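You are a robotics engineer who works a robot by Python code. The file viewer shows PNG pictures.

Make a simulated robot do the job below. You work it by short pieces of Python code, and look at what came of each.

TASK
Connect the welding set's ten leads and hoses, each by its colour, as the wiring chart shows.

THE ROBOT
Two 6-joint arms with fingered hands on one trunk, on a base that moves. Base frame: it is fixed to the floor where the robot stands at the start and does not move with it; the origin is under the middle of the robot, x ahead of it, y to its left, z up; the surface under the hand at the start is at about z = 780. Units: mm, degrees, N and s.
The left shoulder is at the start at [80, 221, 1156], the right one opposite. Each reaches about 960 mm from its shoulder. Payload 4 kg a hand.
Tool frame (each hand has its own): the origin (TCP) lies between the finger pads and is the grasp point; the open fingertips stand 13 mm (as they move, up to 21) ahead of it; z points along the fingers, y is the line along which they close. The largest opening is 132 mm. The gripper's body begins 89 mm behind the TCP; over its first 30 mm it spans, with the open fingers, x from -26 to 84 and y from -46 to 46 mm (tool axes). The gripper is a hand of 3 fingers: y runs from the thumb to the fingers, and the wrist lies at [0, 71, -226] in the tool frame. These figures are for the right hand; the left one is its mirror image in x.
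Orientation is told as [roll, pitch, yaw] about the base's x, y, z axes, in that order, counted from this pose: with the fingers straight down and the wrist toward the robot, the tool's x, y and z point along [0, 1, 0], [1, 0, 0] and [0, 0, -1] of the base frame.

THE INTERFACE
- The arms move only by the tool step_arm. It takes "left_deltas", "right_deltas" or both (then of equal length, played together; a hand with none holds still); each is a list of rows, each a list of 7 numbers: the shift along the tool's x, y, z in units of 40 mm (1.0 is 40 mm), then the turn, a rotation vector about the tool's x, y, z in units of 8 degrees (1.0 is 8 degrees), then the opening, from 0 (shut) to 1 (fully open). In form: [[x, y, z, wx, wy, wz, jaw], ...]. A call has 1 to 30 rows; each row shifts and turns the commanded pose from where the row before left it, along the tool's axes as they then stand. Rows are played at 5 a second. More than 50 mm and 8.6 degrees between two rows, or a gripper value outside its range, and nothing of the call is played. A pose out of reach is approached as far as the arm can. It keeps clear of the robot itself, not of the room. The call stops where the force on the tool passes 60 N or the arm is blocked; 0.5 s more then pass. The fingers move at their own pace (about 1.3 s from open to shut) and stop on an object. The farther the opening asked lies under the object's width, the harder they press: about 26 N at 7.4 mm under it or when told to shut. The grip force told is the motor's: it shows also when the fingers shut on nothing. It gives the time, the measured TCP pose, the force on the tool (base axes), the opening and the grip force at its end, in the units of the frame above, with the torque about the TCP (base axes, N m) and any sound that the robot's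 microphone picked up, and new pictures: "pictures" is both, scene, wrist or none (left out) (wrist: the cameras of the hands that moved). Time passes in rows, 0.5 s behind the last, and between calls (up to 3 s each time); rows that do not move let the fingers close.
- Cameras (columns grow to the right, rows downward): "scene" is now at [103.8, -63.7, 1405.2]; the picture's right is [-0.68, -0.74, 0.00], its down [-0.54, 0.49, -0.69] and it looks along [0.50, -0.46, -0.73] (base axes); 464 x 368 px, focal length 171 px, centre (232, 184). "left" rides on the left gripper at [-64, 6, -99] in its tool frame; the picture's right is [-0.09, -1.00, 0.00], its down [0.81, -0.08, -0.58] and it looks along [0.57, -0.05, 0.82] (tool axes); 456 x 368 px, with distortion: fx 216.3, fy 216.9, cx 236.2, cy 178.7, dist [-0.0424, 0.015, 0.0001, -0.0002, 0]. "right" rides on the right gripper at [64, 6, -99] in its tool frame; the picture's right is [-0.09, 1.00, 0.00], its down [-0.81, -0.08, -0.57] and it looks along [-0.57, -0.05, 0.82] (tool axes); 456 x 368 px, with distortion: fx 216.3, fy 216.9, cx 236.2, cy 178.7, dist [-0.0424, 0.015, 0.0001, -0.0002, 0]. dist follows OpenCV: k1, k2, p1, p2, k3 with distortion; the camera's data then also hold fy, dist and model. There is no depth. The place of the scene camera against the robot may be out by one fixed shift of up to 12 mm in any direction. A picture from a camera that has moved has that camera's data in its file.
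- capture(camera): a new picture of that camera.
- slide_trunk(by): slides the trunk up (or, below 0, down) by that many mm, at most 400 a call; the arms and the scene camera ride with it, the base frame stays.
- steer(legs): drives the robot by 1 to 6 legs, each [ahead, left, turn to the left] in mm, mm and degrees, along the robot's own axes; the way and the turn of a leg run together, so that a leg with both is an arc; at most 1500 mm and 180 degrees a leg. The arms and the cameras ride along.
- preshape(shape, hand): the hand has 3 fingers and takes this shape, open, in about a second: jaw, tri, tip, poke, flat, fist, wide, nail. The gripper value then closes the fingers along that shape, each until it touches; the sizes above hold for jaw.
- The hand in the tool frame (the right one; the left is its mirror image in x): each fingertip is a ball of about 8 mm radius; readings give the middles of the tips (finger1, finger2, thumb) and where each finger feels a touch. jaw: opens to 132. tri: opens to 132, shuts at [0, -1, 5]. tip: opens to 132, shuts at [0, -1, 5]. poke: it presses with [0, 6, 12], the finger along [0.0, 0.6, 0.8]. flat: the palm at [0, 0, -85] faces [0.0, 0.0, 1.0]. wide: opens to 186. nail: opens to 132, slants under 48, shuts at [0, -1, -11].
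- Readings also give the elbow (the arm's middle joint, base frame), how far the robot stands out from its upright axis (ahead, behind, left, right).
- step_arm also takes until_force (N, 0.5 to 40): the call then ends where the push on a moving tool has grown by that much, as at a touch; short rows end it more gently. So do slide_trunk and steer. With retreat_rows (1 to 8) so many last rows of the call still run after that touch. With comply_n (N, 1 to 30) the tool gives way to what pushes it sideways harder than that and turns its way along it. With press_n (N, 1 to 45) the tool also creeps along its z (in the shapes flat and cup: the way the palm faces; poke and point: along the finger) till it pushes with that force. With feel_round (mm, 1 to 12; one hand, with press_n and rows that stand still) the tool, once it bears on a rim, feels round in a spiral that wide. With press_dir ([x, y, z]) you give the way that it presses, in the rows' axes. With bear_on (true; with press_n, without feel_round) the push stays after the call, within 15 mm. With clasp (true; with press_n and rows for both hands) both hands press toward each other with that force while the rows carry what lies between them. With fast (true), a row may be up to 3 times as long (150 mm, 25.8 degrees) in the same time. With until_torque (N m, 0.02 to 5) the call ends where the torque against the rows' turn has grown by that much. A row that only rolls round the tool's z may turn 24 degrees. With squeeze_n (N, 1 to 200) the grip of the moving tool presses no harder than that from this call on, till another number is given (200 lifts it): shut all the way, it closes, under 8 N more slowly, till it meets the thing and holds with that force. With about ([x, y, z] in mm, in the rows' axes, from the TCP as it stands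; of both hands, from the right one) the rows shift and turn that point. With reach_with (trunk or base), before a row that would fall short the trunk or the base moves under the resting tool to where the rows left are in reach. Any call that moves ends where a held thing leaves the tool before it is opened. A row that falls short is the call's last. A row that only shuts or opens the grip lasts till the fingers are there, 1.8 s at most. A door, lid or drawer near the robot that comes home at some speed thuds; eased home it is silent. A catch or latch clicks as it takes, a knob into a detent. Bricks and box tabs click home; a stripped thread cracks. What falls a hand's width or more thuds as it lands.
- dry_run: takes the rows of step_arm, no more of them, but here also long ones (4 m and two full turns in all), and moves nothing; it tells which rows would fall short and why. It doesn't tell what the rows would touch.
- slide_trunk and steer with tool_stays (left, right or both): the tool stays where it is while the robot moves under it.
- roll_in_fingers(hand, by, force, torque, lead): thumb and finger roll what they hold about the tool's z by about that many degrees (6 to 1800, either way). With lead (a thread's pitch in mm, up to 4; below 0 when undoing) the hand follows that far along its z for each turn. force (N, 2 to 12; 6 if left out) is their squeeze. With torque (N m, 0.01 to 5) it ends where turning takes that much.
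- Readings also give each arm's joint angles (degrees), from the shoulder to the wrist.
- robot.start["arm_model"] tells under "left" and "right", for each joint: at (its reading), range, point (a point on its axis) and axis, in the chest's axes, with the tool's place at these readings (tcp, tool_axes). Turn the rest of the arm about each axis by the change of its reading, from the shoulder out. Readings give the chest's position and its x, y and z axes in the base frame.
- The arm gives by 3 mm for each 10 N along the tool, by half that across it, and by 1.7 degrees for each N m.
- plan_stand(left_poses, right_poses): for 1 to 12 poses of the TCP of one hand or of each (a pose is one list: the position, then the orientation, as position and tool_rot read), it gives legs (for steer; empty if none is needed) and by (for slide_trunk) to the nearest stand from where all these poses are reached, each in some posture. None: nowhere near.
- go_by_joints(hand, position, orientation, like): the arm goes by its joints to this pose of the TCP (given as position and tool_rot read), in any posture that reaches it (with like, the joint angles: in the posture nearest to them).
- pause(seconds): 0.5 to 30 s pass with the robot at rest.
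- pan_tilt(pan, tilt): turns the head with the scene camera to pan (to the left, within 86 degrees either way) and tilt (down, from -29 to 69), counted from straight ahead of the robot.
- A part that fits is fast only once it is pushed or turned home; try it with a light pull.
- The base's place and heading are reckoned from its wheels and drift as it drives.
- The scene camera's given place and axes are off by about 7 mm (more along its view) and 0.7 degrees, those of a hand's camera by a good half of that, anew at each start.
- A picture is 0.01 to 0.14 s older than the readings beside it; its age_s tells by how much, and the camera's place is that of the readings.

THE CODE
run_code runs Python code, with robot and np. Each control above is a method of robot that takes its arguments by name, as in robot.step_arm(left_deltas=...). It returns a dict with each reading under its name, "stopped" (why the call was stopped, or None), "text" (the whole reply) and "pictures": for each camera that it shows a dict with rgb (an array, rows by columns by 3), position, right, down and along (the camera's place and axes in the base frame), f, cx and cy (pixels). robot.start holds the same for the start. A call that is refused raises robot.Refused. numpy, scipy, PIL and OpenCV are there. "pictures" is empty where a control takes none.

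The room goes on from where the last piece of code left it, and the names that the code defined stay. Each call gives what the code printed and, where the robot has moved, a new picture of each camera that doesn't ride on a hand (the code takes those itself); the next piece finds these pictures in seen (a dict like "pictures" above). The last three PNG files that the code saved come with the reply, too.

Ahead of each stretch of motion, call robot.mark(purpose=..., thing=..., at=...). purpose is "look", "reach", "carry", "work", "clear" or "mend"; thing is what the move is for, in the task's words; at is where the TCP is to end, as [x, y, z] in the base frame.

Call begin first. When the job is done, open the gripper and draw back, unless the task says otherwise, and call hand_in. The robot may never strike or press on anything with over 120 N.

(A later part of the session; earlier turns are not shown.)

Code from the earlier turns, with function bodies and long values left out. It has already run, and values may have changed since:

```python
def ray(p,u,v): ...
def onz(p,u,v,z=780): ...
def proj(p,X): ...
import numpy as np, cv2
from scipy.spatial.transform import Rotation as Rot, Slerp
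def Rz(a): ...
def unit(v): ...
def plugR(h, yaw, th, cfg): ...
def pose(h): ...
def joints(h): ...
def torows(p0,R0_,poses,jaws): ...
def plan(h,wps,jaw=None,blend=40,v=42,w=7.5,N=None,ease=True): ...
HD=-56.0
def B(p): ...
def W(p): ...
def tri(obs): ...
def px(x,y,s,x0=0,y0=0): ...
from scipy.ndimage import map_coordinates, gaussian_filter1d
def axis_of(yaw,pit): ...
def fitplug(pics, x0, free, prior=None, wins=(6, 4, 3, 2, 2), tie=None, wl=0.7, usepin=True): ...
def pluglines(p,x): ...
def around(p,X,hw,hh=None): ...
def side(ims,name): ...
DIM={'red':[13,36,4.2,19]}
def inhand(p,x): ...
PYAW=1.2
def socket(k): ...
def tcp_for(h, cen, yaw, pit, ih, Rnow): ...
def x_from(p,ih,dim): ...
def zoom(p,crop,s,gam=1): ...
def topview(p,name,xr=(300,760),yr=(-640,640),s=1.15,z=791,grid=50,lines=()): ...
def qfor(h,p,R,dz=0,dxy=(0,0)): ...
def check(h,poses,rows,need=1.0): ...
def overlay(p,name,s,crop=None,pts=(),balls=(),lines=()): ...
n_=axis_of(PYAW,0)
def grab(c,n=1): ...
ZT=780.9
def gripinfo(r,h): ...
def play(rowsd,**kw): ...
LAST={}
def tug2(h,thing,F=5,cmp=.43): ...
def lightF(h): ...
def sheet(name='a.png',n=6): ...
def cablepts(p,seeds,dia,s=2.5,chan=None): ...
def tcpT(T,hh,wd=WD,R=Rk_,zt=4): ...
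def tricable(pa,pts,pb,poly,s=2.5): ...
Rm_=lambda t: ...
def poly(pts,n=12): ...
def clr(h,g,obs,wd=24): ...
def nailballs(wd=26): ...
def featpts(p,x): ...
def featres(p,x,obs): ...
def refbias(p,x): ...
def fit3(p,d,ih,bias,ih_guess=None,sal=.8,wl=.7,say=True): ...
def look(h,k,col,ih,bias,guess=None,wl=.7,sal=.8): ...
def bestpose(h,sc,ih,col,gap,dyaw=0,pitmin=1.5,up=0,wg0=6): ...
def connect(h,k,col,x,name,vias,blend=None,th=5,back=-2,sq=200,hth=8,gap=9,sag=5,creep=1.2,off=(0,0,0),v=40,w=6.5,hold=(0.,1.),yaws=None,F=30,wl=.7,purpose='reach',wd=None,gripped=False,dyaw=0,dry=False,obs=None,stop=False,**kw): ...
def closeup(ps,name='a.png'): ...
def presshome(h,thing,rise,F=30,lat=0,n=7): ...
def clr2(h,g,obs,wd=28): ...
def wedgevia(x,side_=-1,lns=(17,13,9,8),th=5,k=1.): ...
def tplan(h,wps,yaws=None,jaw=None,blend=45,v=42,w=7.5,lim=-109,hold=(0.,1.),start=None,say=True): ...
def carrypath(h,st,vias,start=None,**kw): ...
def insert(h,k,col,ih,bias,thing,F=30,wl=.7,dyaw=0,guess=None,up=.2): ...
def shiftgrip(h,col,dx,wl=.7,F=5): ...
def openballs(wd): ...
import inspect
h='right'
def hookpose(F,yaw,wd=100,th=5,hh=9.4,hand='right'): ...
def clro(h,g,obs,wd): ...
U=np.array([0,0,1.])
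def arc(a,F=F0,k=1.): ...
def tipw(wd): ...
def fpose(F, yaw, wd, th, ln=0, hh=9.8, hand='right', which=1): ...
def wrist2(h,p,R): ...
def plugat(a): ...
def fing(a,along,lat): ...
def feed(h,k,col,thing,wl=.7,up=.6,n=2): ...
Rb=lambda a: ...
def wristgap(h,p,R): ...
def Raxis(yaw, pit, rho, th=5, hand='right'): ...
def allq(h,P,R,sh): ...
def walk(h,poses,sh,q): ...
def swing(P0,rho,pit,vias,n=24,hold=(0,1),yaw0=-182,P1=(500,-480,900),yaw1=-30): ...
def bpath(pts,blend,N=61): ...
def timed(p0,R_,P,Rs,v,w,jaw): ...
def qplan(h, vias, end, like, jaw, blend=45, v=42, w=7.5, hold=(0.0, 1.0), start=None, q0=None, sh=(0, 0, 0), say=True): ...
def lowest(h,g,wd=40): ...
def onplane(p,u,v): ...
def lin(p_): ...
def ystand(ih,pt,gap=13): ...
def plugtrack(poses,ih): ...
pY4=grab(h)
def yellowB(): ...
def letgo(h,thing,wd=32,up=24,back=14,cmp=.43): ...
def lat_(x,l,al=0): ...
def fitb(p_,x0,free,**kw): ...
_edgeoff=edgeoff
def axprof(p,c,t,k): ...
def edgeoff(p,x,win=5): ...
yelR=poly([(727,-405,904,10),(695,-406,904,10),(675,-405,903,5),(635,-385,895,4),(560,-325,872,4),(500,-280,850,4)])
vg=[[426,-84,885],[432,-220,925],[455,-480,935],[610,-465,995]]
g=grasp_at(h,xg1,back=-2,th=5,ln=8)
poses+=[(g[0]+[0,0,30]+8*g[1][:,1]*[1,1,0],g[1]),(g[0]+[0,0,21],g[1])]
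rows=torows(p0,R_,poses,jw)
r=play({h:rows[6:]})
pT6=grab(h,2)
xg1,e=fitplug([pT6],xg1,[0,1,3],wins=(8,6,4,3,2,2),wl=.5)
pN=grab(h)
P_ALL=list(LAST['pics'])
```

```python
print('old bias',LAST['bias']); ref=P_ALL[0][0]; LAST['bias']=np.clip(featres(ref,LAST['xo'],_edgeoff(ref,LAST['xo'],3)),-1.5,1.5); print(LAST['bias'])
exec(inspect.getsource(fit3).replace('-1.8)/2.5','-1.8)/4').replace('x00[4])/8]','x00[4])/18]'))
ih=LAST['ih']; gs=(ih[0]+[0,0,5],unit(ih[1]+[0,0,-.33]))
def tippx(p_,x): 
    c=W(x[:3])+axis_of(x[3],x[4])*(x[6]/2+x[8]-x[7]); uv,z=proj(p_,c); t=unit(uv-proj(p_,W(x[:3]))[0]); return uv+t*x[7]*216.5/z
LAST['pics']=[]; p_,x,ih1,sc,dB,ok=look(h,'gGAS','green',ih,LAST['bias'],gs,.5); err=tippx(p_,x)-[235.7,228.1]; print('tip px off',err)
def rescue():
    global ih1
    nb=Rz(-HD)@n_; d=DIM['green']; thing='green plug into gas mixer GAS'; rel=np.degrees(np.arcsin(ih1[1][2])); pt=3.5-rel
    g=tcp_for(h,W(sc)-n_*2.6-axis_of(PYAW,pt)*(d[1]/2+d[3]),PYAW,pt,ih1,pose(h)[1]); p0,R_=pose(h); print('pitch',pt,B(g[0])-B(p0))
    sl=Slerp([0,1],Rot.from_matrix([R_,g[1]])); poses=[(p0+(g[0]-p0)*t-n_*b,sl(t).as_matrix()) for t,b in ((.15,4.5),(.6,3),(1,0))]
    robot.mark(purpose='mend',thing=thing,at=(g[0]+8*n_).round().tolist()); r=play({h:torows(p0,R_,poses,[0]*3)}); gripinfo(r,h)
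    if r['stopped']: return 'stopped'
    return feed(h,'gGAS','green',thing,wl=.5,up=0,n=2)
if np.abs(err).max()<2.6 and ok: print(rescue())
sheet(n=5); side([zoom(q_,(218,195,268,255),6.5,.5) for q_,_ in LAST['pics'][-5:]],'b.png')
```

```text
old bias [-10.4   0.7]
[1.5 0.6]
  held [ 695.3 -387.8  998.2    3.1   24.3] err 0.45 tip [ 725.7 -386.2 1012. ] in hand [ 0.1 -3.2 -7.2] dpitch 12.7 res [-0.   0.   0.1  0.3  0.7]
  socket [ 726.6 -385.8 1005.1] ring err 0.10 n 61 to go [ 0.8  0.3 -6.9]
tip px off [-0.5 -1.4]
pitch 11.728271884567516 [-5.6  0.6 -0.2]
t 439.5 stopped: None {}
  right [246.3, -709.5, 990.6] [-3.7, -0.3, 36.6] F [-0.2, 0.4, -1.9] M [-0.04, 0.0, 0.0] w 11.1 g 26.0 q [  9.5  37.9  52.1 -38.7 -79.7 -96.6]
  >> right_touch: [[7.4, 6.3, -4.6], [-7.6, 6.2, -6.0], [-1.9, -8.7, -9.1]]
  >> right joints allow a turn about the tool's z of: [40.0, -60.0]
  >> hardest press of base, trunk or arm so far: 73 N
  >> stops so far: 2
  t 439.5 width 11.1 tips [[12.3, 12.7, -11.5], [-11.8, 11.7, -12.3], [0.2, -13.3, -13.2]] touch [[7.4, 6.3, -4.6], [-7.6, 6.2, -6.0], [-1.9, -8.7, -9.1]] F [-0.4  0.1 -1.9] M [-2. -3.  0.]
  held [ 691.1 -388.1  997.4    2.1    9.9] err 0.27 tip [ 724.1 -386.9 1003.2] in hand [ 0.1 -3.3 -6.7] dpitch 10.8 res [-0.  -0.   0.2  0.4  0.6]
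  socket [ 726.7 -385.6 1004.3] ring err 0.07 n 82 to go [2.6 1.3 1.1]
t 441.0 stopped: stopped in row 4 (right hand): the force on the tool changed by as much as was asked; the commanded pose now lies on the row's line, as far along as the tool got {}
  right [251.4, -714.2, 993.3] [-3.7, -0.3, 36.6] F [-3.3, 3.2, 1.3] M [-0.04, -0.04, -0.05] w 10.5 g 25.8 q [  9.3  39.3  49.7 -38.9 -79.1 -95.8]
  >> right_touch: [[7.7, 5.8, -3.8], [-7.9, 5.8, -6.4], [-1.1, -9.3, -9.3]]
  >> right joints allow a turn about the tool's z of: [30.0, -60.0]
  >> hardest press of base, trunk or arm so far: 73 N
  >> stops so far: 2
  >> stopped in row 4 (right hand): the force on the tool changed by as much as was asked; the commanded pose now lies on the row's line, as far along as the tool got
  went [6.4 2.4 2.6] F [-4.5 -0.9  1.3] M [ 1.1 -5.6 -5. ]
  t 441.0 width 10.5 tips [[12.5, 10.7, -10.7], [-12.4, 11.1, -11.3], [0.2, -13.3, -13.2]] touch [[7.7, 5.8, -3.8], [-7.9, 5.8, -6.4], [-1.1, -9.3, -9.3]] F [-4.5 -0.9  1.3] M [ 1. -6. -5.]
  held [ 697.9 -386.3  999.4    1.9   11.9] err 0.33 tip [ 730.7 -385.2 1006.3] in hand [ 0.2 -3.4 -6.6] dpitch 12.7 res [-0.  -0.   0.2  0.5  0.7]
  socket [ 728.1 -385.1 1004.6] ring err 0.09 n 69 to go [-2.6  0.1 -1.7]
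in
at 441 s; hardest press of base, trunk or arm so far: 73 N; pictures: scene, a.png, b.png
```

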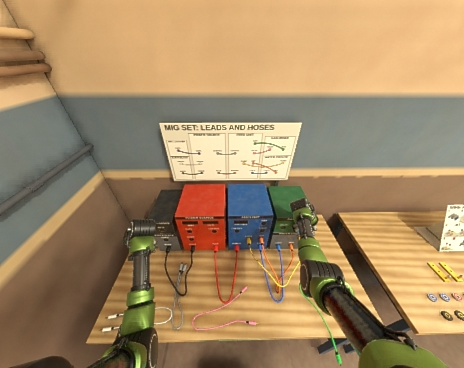

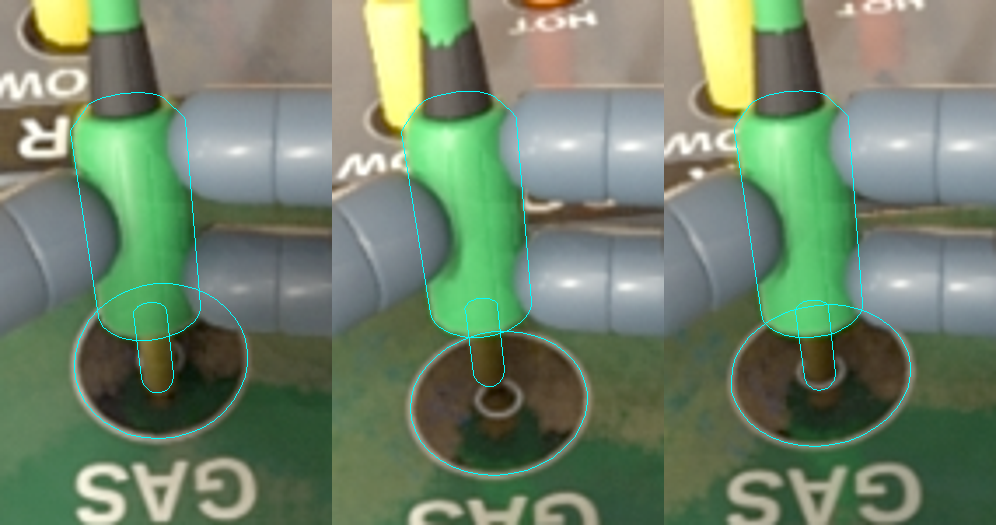

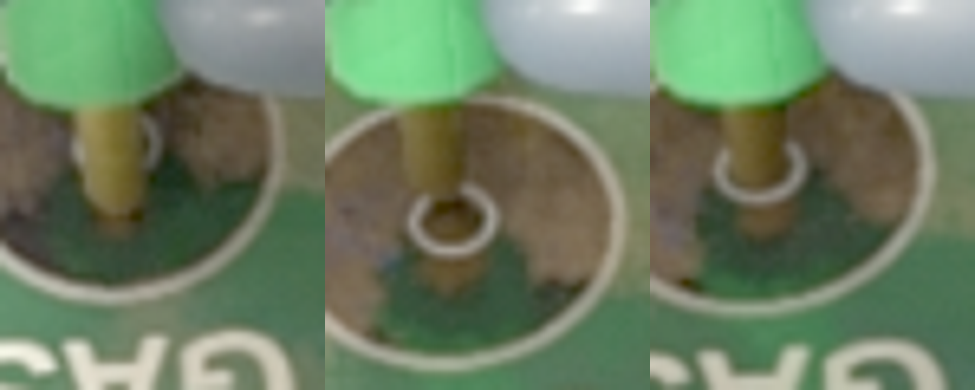

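```python
def levelpress(h,thing,rise,turn,F=30,n=7,fwd=1.5):
    p0,R_=pose(h); ax=np.cross(U,n_); poses=[(p0+(rise*U+fwd*n_)*t,Rot.from_rotvec(-ax*np.radians(turn*t)).as_matrix()@R_) for t in (.6,1)]
    rows=torows(p0,R_,poses,[0,0])+[[0,0,0,0,0,0,0]]*(n-2)
    robot.mark(purpose='work',thing=thing,at=(p0+12*n_).round().tolist())
    r=play({h:rows},press_n=F,press_dir=(R_.T@axis_of(PYAW,5)).tolist(),squeeze_n=200); gripinfo(r,h); print('  went',Rz(-HD)@(pose(h)[0]-p0),r.get('heard')); LAST['pics'].append((grab(h),[])); return r
r=levelpress(h,'green plug into gas mixer GAS',4.5,4)
if 'snap' in str(r.get('heard')): tug2(h,'green plug in gas mixer GAS',F=7,cmp=.5); LAST['pics'].append((grab(h),[]))
sheet(n=4)
```

```text
t 442.5 stopped: stopped in row 5 (right hand): the held thing left the tool; the commanded pose is now the measured one {'heard': 'thud'}
  right [258.9, -725.9, 998.9] [-7.8, -0.2, 36.4] F [0.3, 0.6, -0.8] M [0.01, -0.03, -0.01] w 0.0 g 25.5 q [  9.3  38.7  51.7 -38.5 -77.  -94. ]
  >> left_mean force: [-0.38, 0.24, 0.14]
  >> right_mean force: [1.33, -0.18, -0.5]
  >> right joints allow a turn about the tool's z of: [40.0, -60.0]
  >> heard: thud
  >> hardest press of base, trunk or arm so far: 73 N
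  >> stops so far: 2
  >> stopped in row 5 (right hand): the held thing left the tool; the commanded pose is now the measured one
  t 442.5 width 0.0 tips [[11.3, 4.1, -12.1], [-12.6, 4.3, -11.9], [0.4, -4.5, -12.9]] touch None F [-0.3  0.6 -0.8] M [ 3. -1. -1.]
  went [13.5  0.3  6.1] thud
at 443 s; hardest press of base, trunk or arm so far: 73 N; pictures: scene, a.png
```

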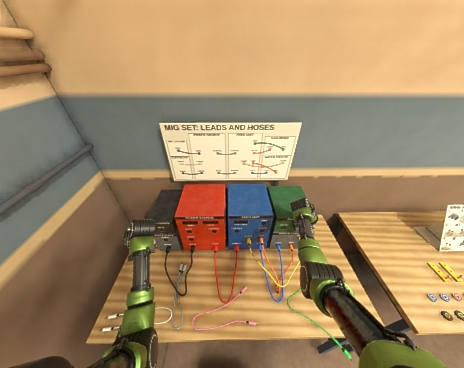

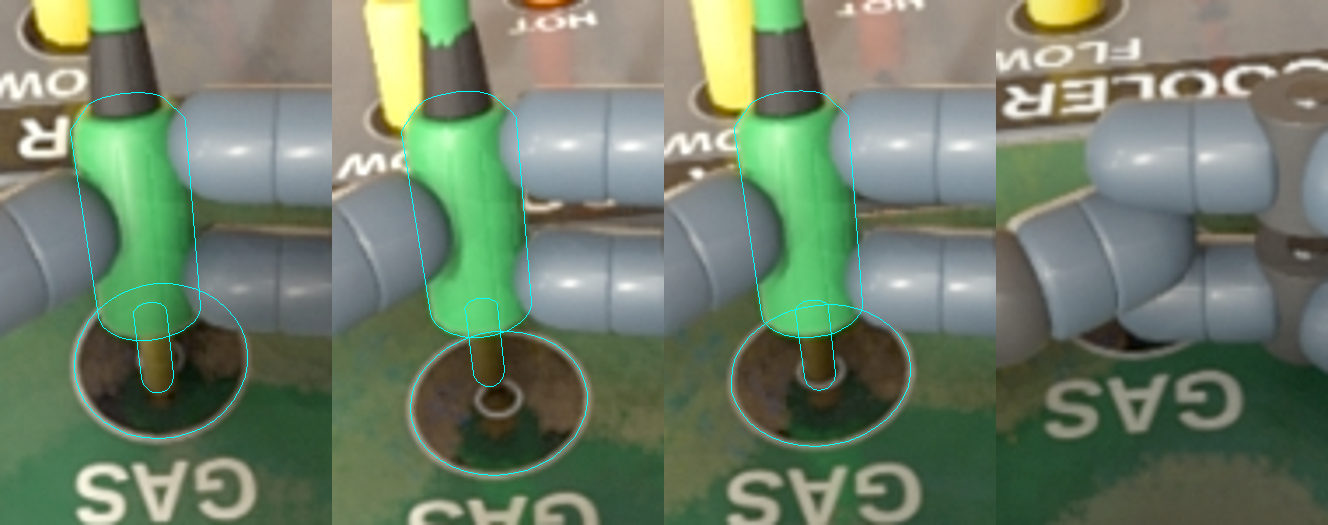

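```python
pS5=grab('scene',3); zoom(pS5,(170,200,400,368),6).save('b.png'); pN=grab(h,2); zoom(pN,(0,0,456,368),2.5,.8).save('a.png')
zoom(pT6,(175,125,345,225),8,.7).save('c.png')
```

```text
at 447 s; hardest press of base, trunk or arm so far: 73 N; pictures: b.png, a.png, c.png
```

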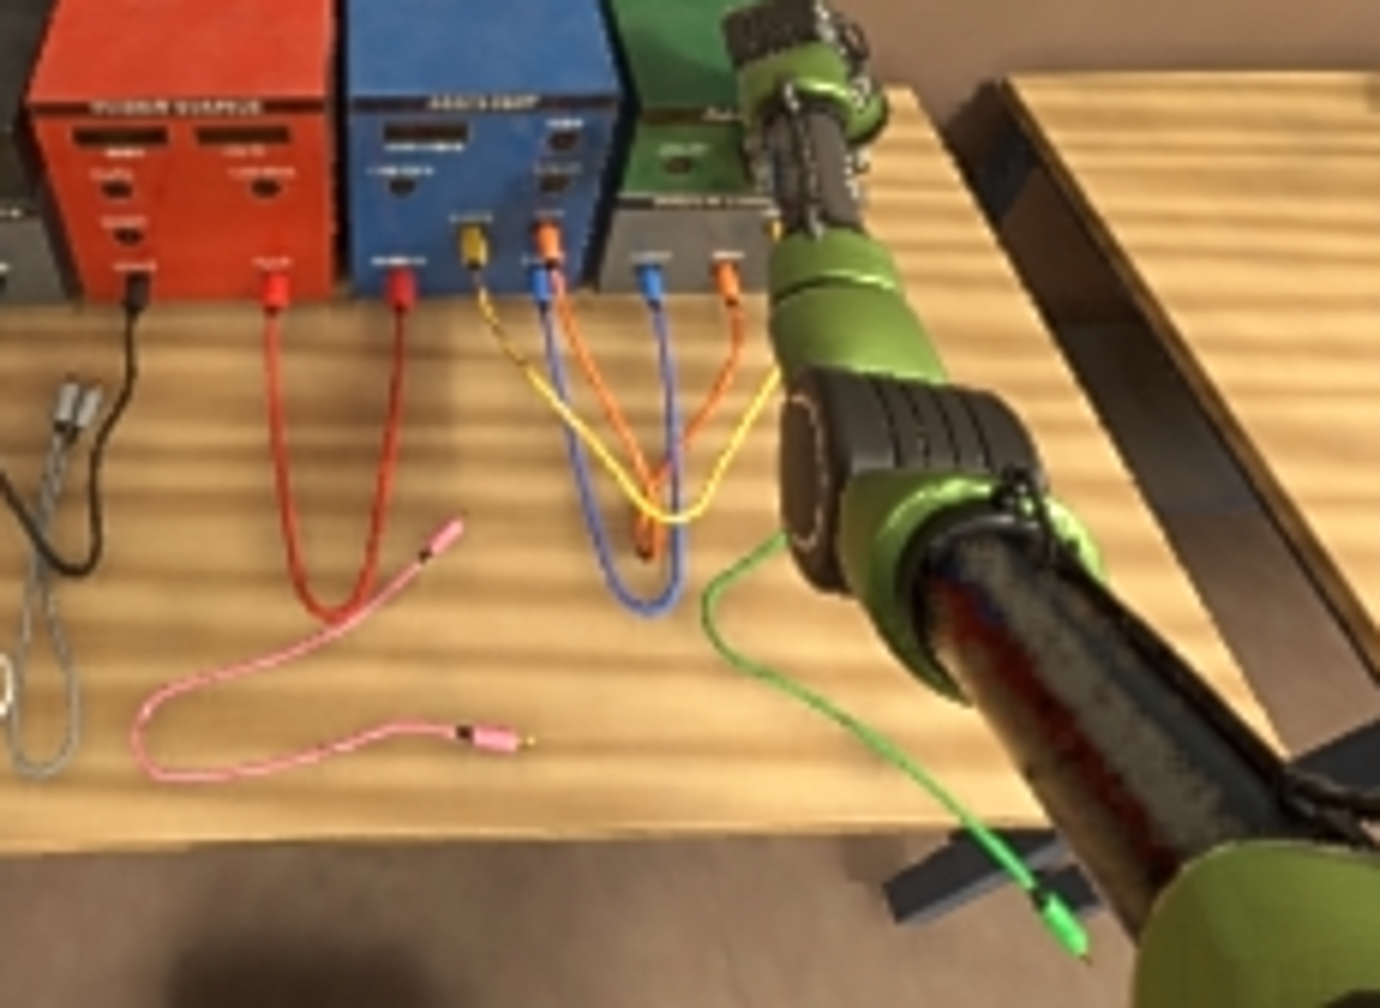

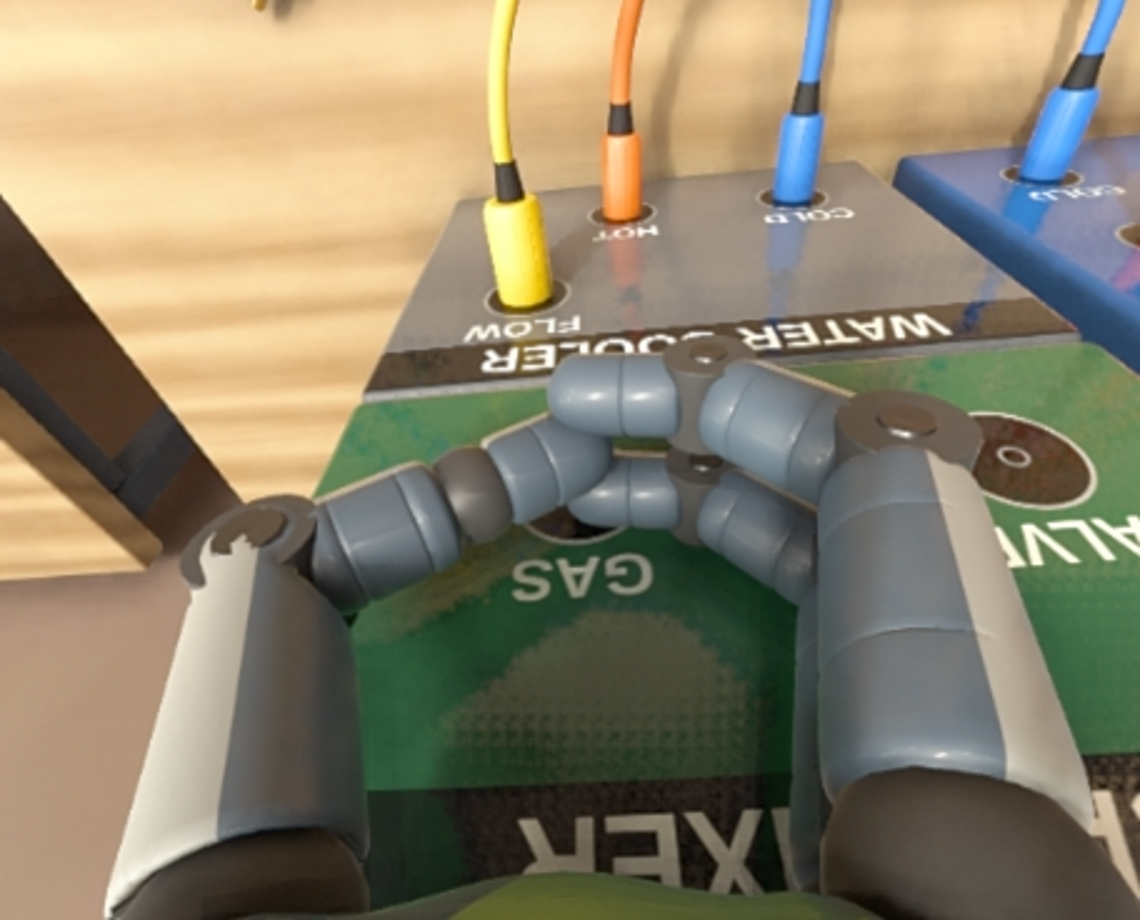

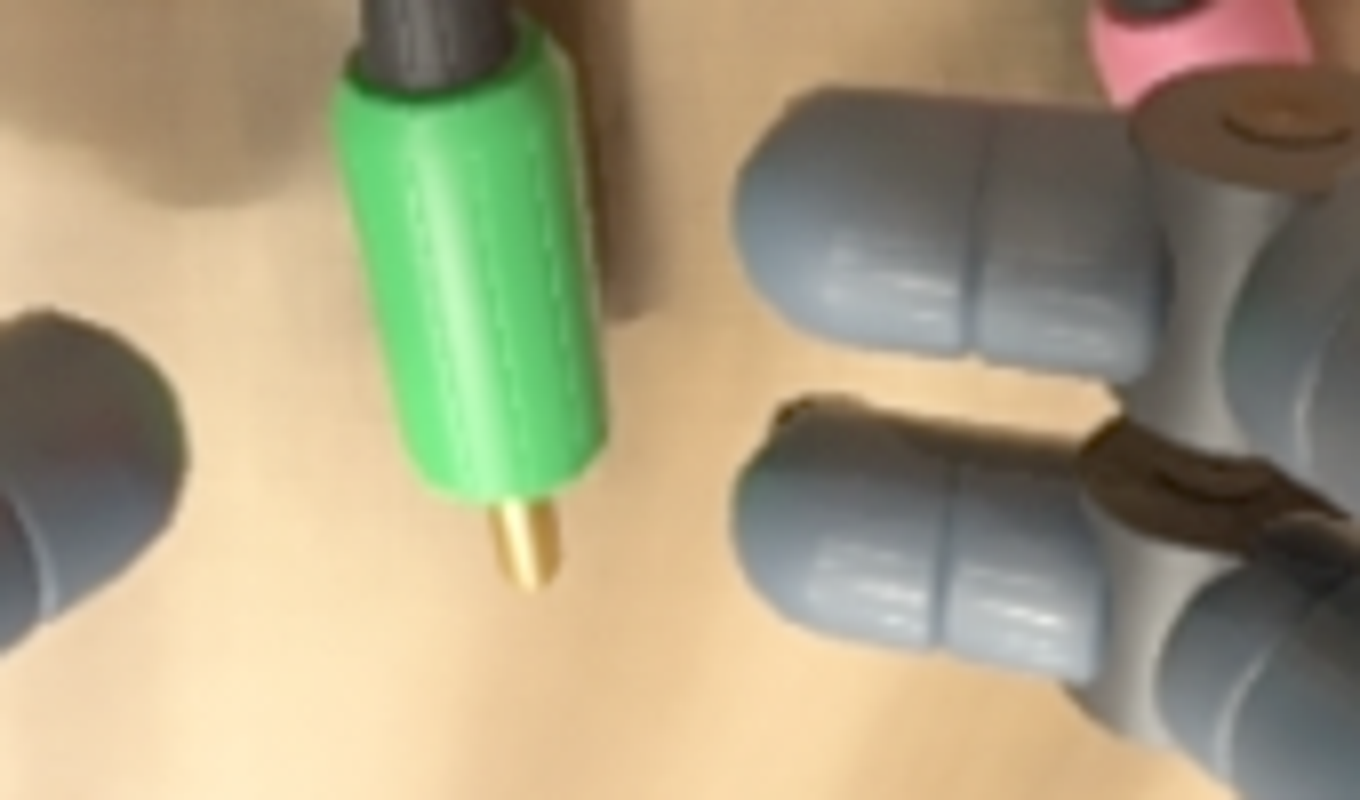

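```python
for z in (790,770,750): print(z,[B(onz(pS5,*px(u,v,6,170,200),z)).round().tolist()[:2] for u,v in ((905,770),(975,832),(1042,900),(1082,952))])
print('A pin',B(onz(pN,*px(260,8,2.5),ZT+8)))
PB=np.array([232,-530,765.])
for rho in (0,15,30): print(rho,qfor(h,W(PB),Raxis(-138,-25,rho))[:2],qfor(h,W(PB)-Raxis(-138,-25,rho)[:,2]*60,Raxis(-138,-25,rho))[:2])
print(B(pose(h)[0]),joints(h))
```

```text
790 [[324.0, -412.0], [289.0, -450.0], [253.0, -482.0], [227.0, -497.0]]
770 [[328.0, -420.0], [292.0, -459.0], [255.0, -491.0], [229.0, -506.0]]
750 [[332.0, -428.0], [295.0, -468.0], [258.0, -501.0], [231.0, -516.0]]
A pin [ 641.4 -521.6  788.9]
0 (14.2, array([  71.,   22.,   35.,   -0., -101.,  -30.])) (-0.3, array([  73.,   15.,   56.,   -2., -115.,  -32.]))
15 (18.2, array([ 75.,   8.,  57.,   6., -97., -31.])) (6.6, array([  78.,    3.,   73.,    4., -108.,  -33.]))
30 (27.8, array([ 79.,  -1.,  67.,  12., -86., -33.])) (18.6, array([ 85.,  -7.,  82.,  11., -96., -36.]))
[ 711.4 -383.4  998.6] [  9.3  38.7  51.7 -38.5 -77.  -94. ]
at 447 s; hardest press of base, trunk or arm so far: 73 N; pictures: none, as the robot has not moved
```

```python
PB=np.array([243,-500,766.]); Rg=Raxis(-142,-25,22); pre=(W(PB)-Rg[:,2]*52,Rg); print(B(pre[0]))
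poses,rows,Q=qplan(h,[[640,-395,1000],[330,-500,900]],pre,[78,3,73,8,-100,-33],40/132,blend=[30,90],v=44,w=8,hold=(.05,1))
t=robot.dry_run(right_deltas=rows+[[0,0,1.2,0,0,0,.3],[0,0,.4,0,0,0,.3]])['text']; print(t[:150],[lowest(h,q_) for q_ in poses]); assert t.startswith('every')
robot.mark(purpose='mend',thing='green plug overhanging the bench edge',at=W(PB).round().tolist())
r=play({h:rows}); pG1=grab(h,2); zoom(pG1,(0,0,456,368),2.5,.8).save('a.png'); pS6=grab('scene',3); topview(pS6,'b.png',xr=(200,760),yr=(-680,250),s=1.5)
```

```text
[ 218.3 -494.7  811.4]
  rows 21 margin 7 q min [  10.   -6.   57.  -38. -108.  -96.] max [ 78.  35.  94.  10. -79. -27.] step 10.0 end [  78.   -6.   82.   10. -101.  -27.]
every row is in reach
right fingertips at the last pose, as now bent (base frame): [[-90.0, -409.0, 770.0], [-111.0, -401.0, 763.0], [-98.0, -399.0, 7 [219, 220, 213, 203, 194, 184, 176, 167, 159, 151, 144, 136, 128, 119, 109, 98, 87, 79, 77, 72, 73]
t 454.1 stopped: None {}
  right [-109.3, -377.8, 810.4] [21.9, -20.1, -117.6] F [0.8, 0.1, 0.4] M [0.05, -0.01, 0.0] w 40.1 g 0.0 q [  78.6   -6.8   82.6   10.1 -101.3  -28.2]
  >> right joints allow a turn about the tool's z of: [200.0, -130.0]
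  >> hardest press of base, trunk or arm so far: 73 N
  >> stops so far: 2
at 454 s; hardest press of base, trunk or arm so far: 73 N; pictures: scene, a.png, b.png
```

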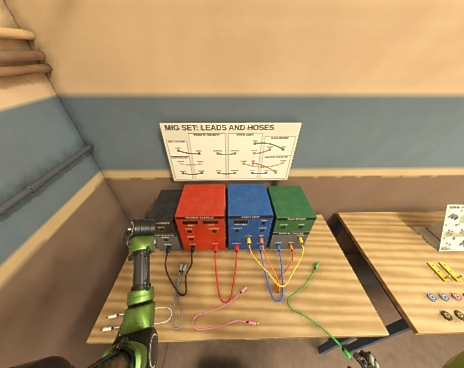

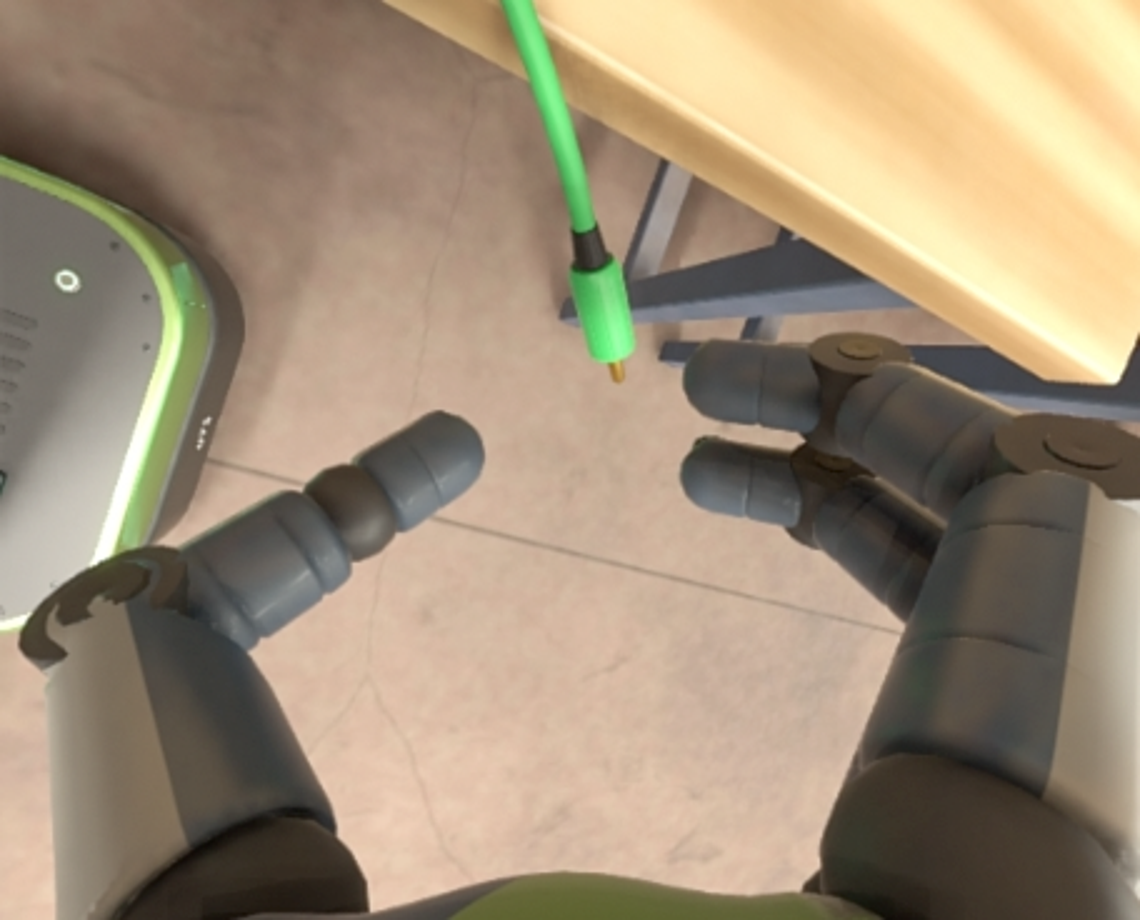

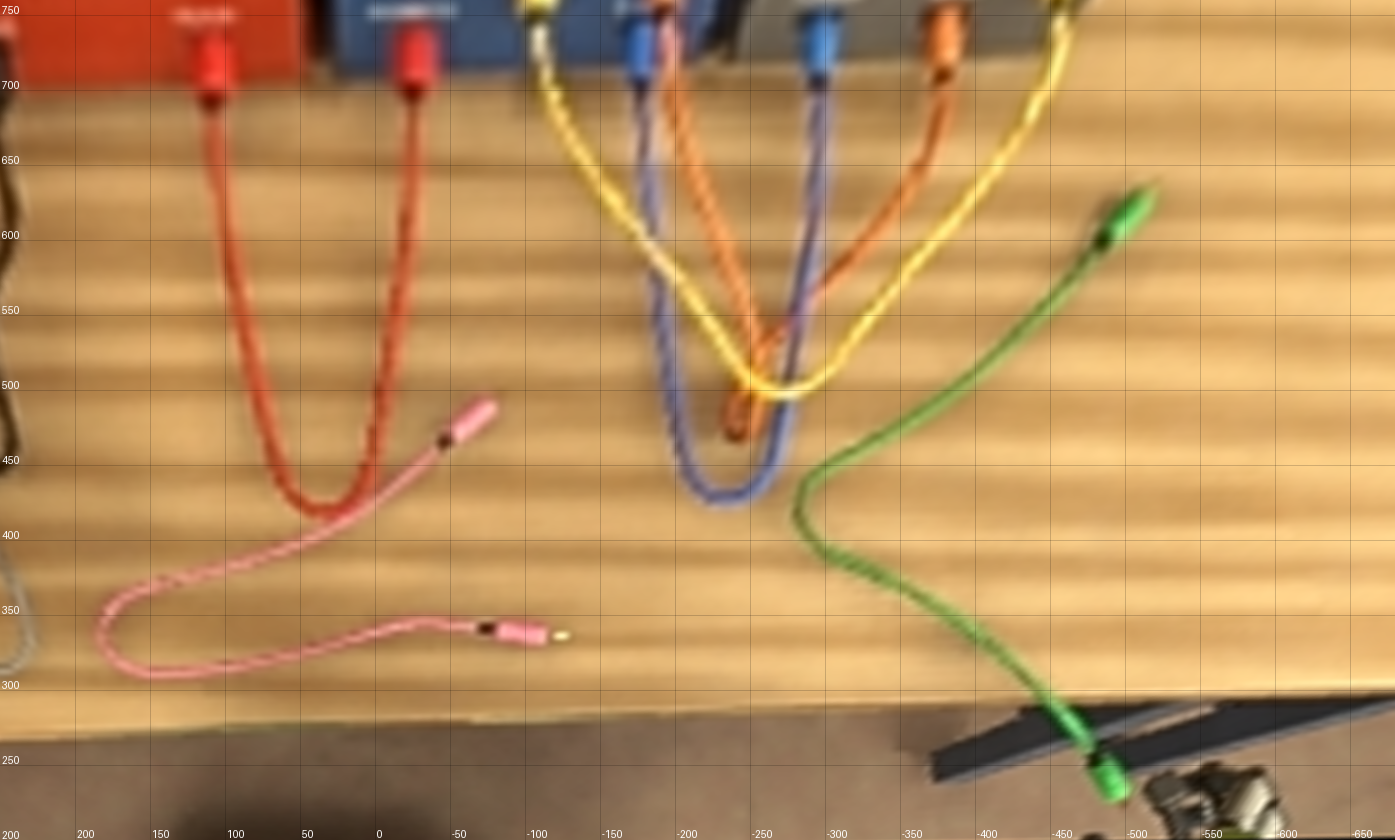

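```python
def airfit(p_,col,rear,tip,s,wl=.7,pits=(-15,0,15)):
    d=DIM[col]; o,d1=ray(p_,*px(*rear,s)); o,d2=ray(p_,*px(*tip,s)); best=None; Lt=d[1]+d[3]
    for tl in pits:
        a0=p_['R']@np.array([-1. if p_['R'][:,0]@(d2-d1)<0 else 1.,0,np.tan(np.radians(tl))]); nrm=unit(np.cross(d1,d2)); a=unit(a0-(a0@nrm)*nrm)
        t=np.linalg.lstsq(np.c_[-d1,d2],a*Lt,rcond=None)[0]; c=B(o+t[0]*d1+a*d[1]/2); ab=Rz(-HD)@a
        x=np.r_[c,np.degrees(np.arctan2(ab[1],ab[0])),np.degrees(np.arcsin(ab[2])),d]
        x,e=fitplug([p_],x,range(5),wins=(5,4,3,2,2),wl=wl); print('  ',x[:5],'%.2f'%e)
        if best is None or e<best[0]: best=(e,x)
    return best[1]
xG=airfit(pG1,'green',(592,262),(620,383),2.5)
X,miss=tri([(pS6,*proj(pS6,W([241,-489,791]))[0]),(pG1,*proj(pG1,W(xG[:3]))[0])]); print(B(X),miss)
ihG=(np.array([2.0,-.5,-13.4]),unit(np.array([-1,0,.07])))
gG=tcp_for(h,W(xG[:3]),xG[3],xG[4],ihG,pose(h)[1]); qG=qfor(h,*gG); print(B(gG[0]),qG[:2],lowest(h,gG,30))
side([overlay(pG1,None,10,around(pG1,W(xG[:3]),35,40),lines=pluglines(pG1,xG))],'a.png')
```

```text
[ 253.2 -503.6  750.4 -130.3  -31.9] 0.18
   [ 253.2 -503.6  750.4 -130.3  -31.9] 0.18
   [ 253.2 -503.6  750.4 -130.3  -31.9] 0.18
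[ 243.8 -491.5  787.9] [np.float64(2.6), np.float64(2.6)]
[ 260.5 -505.1  739.1] (30.4, array([ 77.,   8.,  49.,  15., -85., -42.])) 6
at 454 s; hardest press of base, trunk or arm so far: 73 N; pictures: a.png
```

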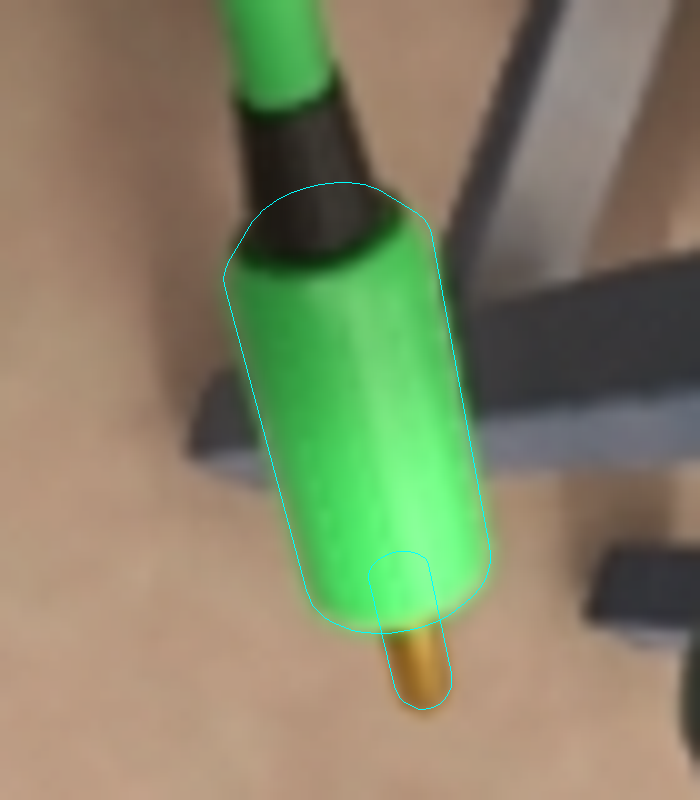

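```python
for rho in (25,32,40):
    gG=tcp_for(h,W(xG[:3]),xG[3],xG[4],ihG,Raxis(xG[3],xG[4],rho)); print(rho,qfor(h,*gG)[:2],lowest(h,gG,28))
gG=tcp_for(h,W(xG[:3]),xG[3],xG[4],ihG,Raxis(xG[3],xG[4],32)); qG=qfor(h,*gG)[1]
poses,rows=plan(h,[(gG[0]-gG[1][:,2]*34,gG[1]),(gG[0]-gG[1][:,2]*3,gG[1])],jaw=31/132,v=18,w=6,blend=10); check(h,poses,rows)
t=robot.dry_run(right_deltas=rows)['text']; print(t[:100],[lowest(h,q_,31) for q_ in poses]); assert t.startswith('every')
robot.mark(purpose='reach',thing='green plug overhanging the bench edge',at=gG[0].round().tolist())
r=play({h:rows}); gripinfo(r,h); pG2=grab(h,2)
xG2,e=fitplug([pG2],xG,range(5),wins=(8,6,4,3,2,2)); print(xG2[:5],e,inhand(pG2,xG2)); x3,e=fitplug([pG1,pG2],xG2,range(5),wins=(4,3,2,2)); print(x3[:5],e,inhand(pG2,x3))
side([overlay(pG2,None,6,(150,100,330,260),lines=pluglines(pG2,xG2))],'a.png')
```

```text
25 (29.0, array([ 76.,   9.,  47.,  13., -86., -42.])) 5
32 (29.0, array([ 78.,   5.,  51.,  17., -82., -44.])) 9
40 (26.4, array([ 81.,   2.,  54.,  22., -76., -47.])) 13
right margin 16.1 end q [ 78.   5.  52.  17. -83. -44.]
every row is in reach
right fingertips at the last pose, as now bent (base frame): [[-100.0, -438.0, [65, 52, 39, 25, 14, 10]
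t 456.3 stopped: None {}
  right [-99.0, -421.3, 743.8] [31.9, -26.7, -114.6] F [0.1, -1.1, 0.4] M [-0.01, 0.01, 0.01] w 31.0 g 0.1 q [ 78.5   4.5  53.7  16.7 -83.4 -43.3]
  >> right joints allow a turn about the tool's z of: [70.0, -110.0]
  >> hardest press of base, trunk or arm so far: 73 N
  >> stops so far: 2
  t 456.3 width 31.0 tips [[11.8, 23.1, -10.9], [-11.5, 23.1, -10.5], [0.0, -24.5, -12.3]] touch None F [ 1.  -0.5  0.4] M [-1. -0.  1.]
[ 253.4 -503.6  749.8 -131.1  -29.9] 0.13906497216952712 (array([ 2.8, -3.3, -9.3]), array([-1.,  0.,  0.]))
[ 253.4 -503.6  749.9 -130.9  -30.3] 0.16553279491048786 (array([ 2.8, -3.3, -9.4]), array([-1.,  0.,  0.]))
at 456 s; hardest press of base, trunk or arm so far: 73 N; pictures: scene, a.png
```

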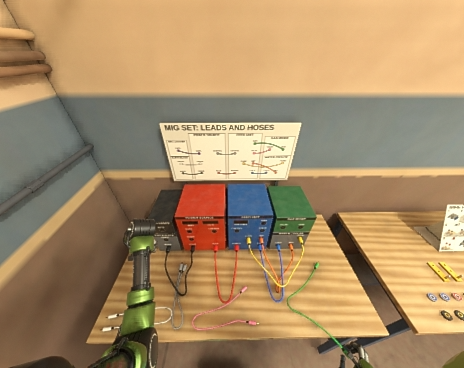

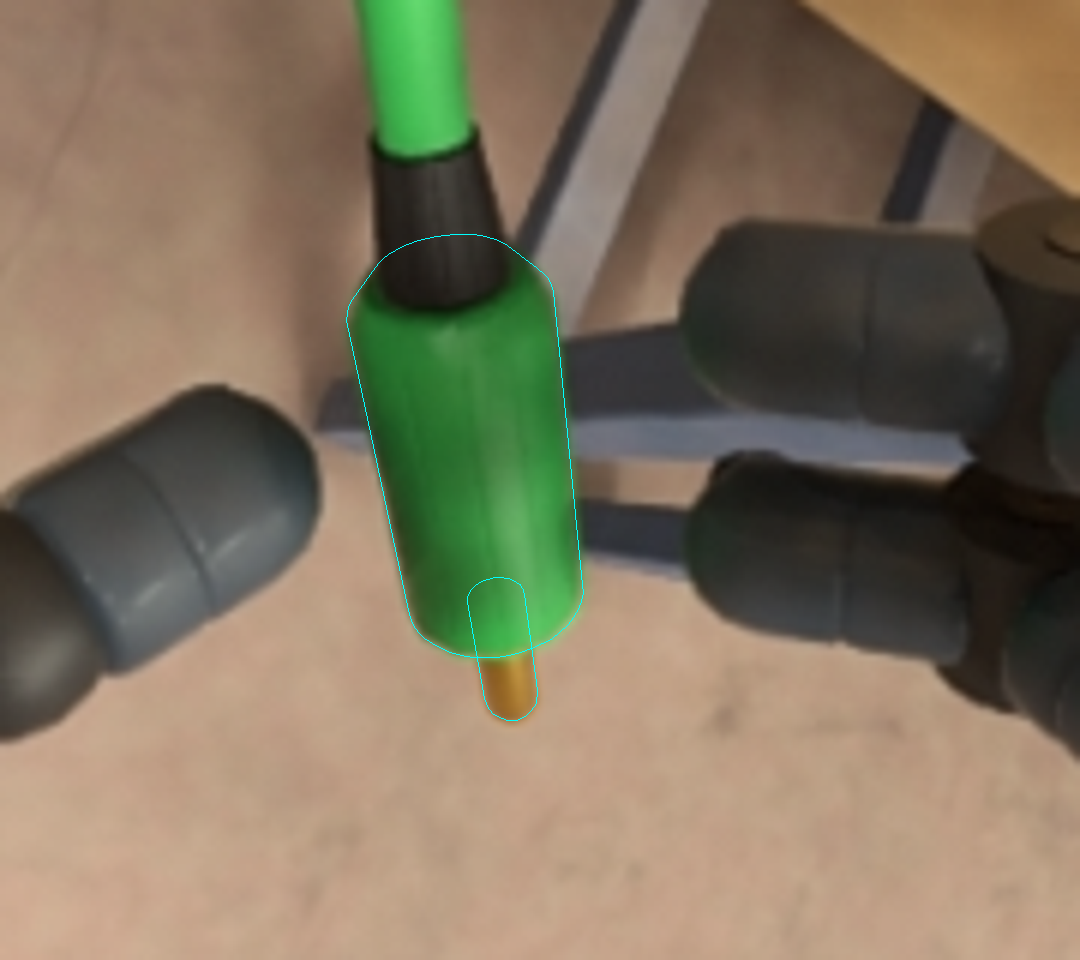

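```python
MONO=[False]
def edgeoff(p,x,win=5):
    X,a=featpts(p,x); res=[]
    for i,P in enumerate(X):
        c=proj(p,P)[0]; t=unit(proj(p,P+a)[0]-c); k=np.arange(-24,22.01,.25); pr=axprof(p,c,t,k); f=np.linalg.norm(gaussian_filter1d(pr,2,axis=0,order=1),axis=1)
        if i==0:
            v=gaussian_filter1d(pr.max(1) if MONO[0] else np.ptp(pr,axis=1),1.5); j0=np.where((k>-20)&(k<5),gaussian_filter1d(v,10),999).argmin(); lo=np.median(v[max(j0-10,0):j0+11])
            top=np.percentile(v[j0:j0+120],80); j=j0+np.argmax(v[j0:]>lo+.33*(top-lo)); j=j-6+f[j-6:j+4].argmax()
        else:
            d=np.linalg.norm(pr-pr[(k>-14)&(k<-9)].mean(0),axis=1); s=f*(gaussian_filter1d(d,2,order=1)>0)*(np.abs(k)<=8); pk=[j for j in range(1,len(k)-1) if s[j]>=s[j-1] and s[j]>s[j+1] and s[j]>.5*s.max()]; j=pk[0]
        sl=slice(max(j-5,0),j+6); w_=np.clip(f[sl]-.4*f[j],0,None); res.append(c+t*(w_@k[sl]/w_.sum()))
    return np.array(res)
def refbias(p,x):
    b=featres(p,x,edgeoff(p,x)); 
    if np.abs(b).max()>2: print('  reference edges off',b)
    return np.clip(b,-2,2)*(np.abs(b)<4)
ih0=LAST['ih']
for p_,_ in P_ALL: x_=x_from(p_,ih0,DIM['green']); print(edgeoff(p_,x_)[:,1].round(1),end=' ')
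print(refbias(pG2,xG2),refbias(pY4,x_from(pY4,(np.array([1.1,-.1,-11.2]),unit(np.array([-1,0,.075]))),DIM['yellow'])),refbias(pT6,xg1))
def standoff2(h,k,col,ih,th=10,gap=11,sag=3,off=(0,0,0)):
    d=DIM[col]; a2=unit(ih[1]+np.array([0,0,-1.])*np.tan(np.radians(sag))); ihg=(ih[0]+[0,0,.3],a2); pt=th-np.degrees(np.arcsin(a2[2]))
    return tcp_for(h,W(socket(k)+off)-n_*gap-axis_of(PYAW,pt)*(d[1]/2+d[3]),PYAW,pt,ihg,plugR(h,PYAW+HD,th,'A')),ihg
gG=tcp_for(h,W(xG2[:3]),xG2[3],xG2[4],(np.array([2.0,-.8,-13.6]),ihG[1]),pose(h)[1]); qG=qfor(h,*gG)[1]
st,_=standoff2(h,'gGAS','green',ihG,off=(-1,-3,-1)); VG=[[246,-515,815],[335,-560,895],[580,-490,985]]
poses,rows,Q=qplan(h,VG,st,[10,31,62,-37,-77,-96],0,blend=[40,70,70],v=44,w=7.5,start=gG,q0=qG,hold=(0,.93)); plugtrack(poses,ihG); print([lowest(h,q_,18) for q_ in poses],[clr(h,q_,[yelR],16)[0] for q_ in poses[-7:]])
print(robot.dry_run(right_deltas=plan(h,[gG],jaw=0)[1]+rows)['text'][:100])
```

```text
[160.1 212.7] [154.4 211.6] [154.6 211.8] [153.2 211.2] [152.7 211. ] [151.1 211.2] [148.8 210.6]   reference edges off [3.2 1.1]
  reference edges off [3.4 0.8]
[2.  1.1] [0.3 1.9] [2.  0.8]
  rows 22 margin 16 q min [ 10.  -1.  58. -38. -99. -99.] max [ 77.  33.  83.  14. -76. -43.] step 10.0 end [ 10.  33.  58. -38. -76. -94.]
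[[ 250  244  250  266  284  304  325  346  369  391  414  437  460  484  508  534  560  587  615  644  670  683]
 [-506 -510 -518 -528 -537 -545 -549 -550 -548 -543 -537 -531 -524 -518 -511 -502 -490 -474 -452 -424 -399 -387]
 [ 768  801  829  851  868  883  898  910  921  930  938  946  955  964  973  982  989  995  998  999  999  999]
 [-127 -120 -113 -106  -99  -93  -86  -79  -73  -66  -60  -53  -46  -40  -33  -26  -20  -13   -6    1    2    2]
 [ -29  -26  -23  -21  -18  -15  -13  -10   -7   -5   -3   -1    1    3    4    5    6    6    6    6    6    6]
 [ 596  597  594  589  582  575  566  555  541  526  511  496  481  467  453  439  422  402  377  348  321  309]]
[14, 38, 56, 65, 71, 83, 94, 107, 118, 128, 138, 148, 157, 167, 177, 187, 195, 202, 206, 206, 206, 206] [139.9, 124.5, 108.9, 94.8, 83.8, 79.1, 76.9]
every row is in reach
right fingertips at the last pose, as now bent (base frame): [[255.0, -680.0,
at 456 s; hardest press of base, trunk or arm so far: 73 N; pictures: scene
```

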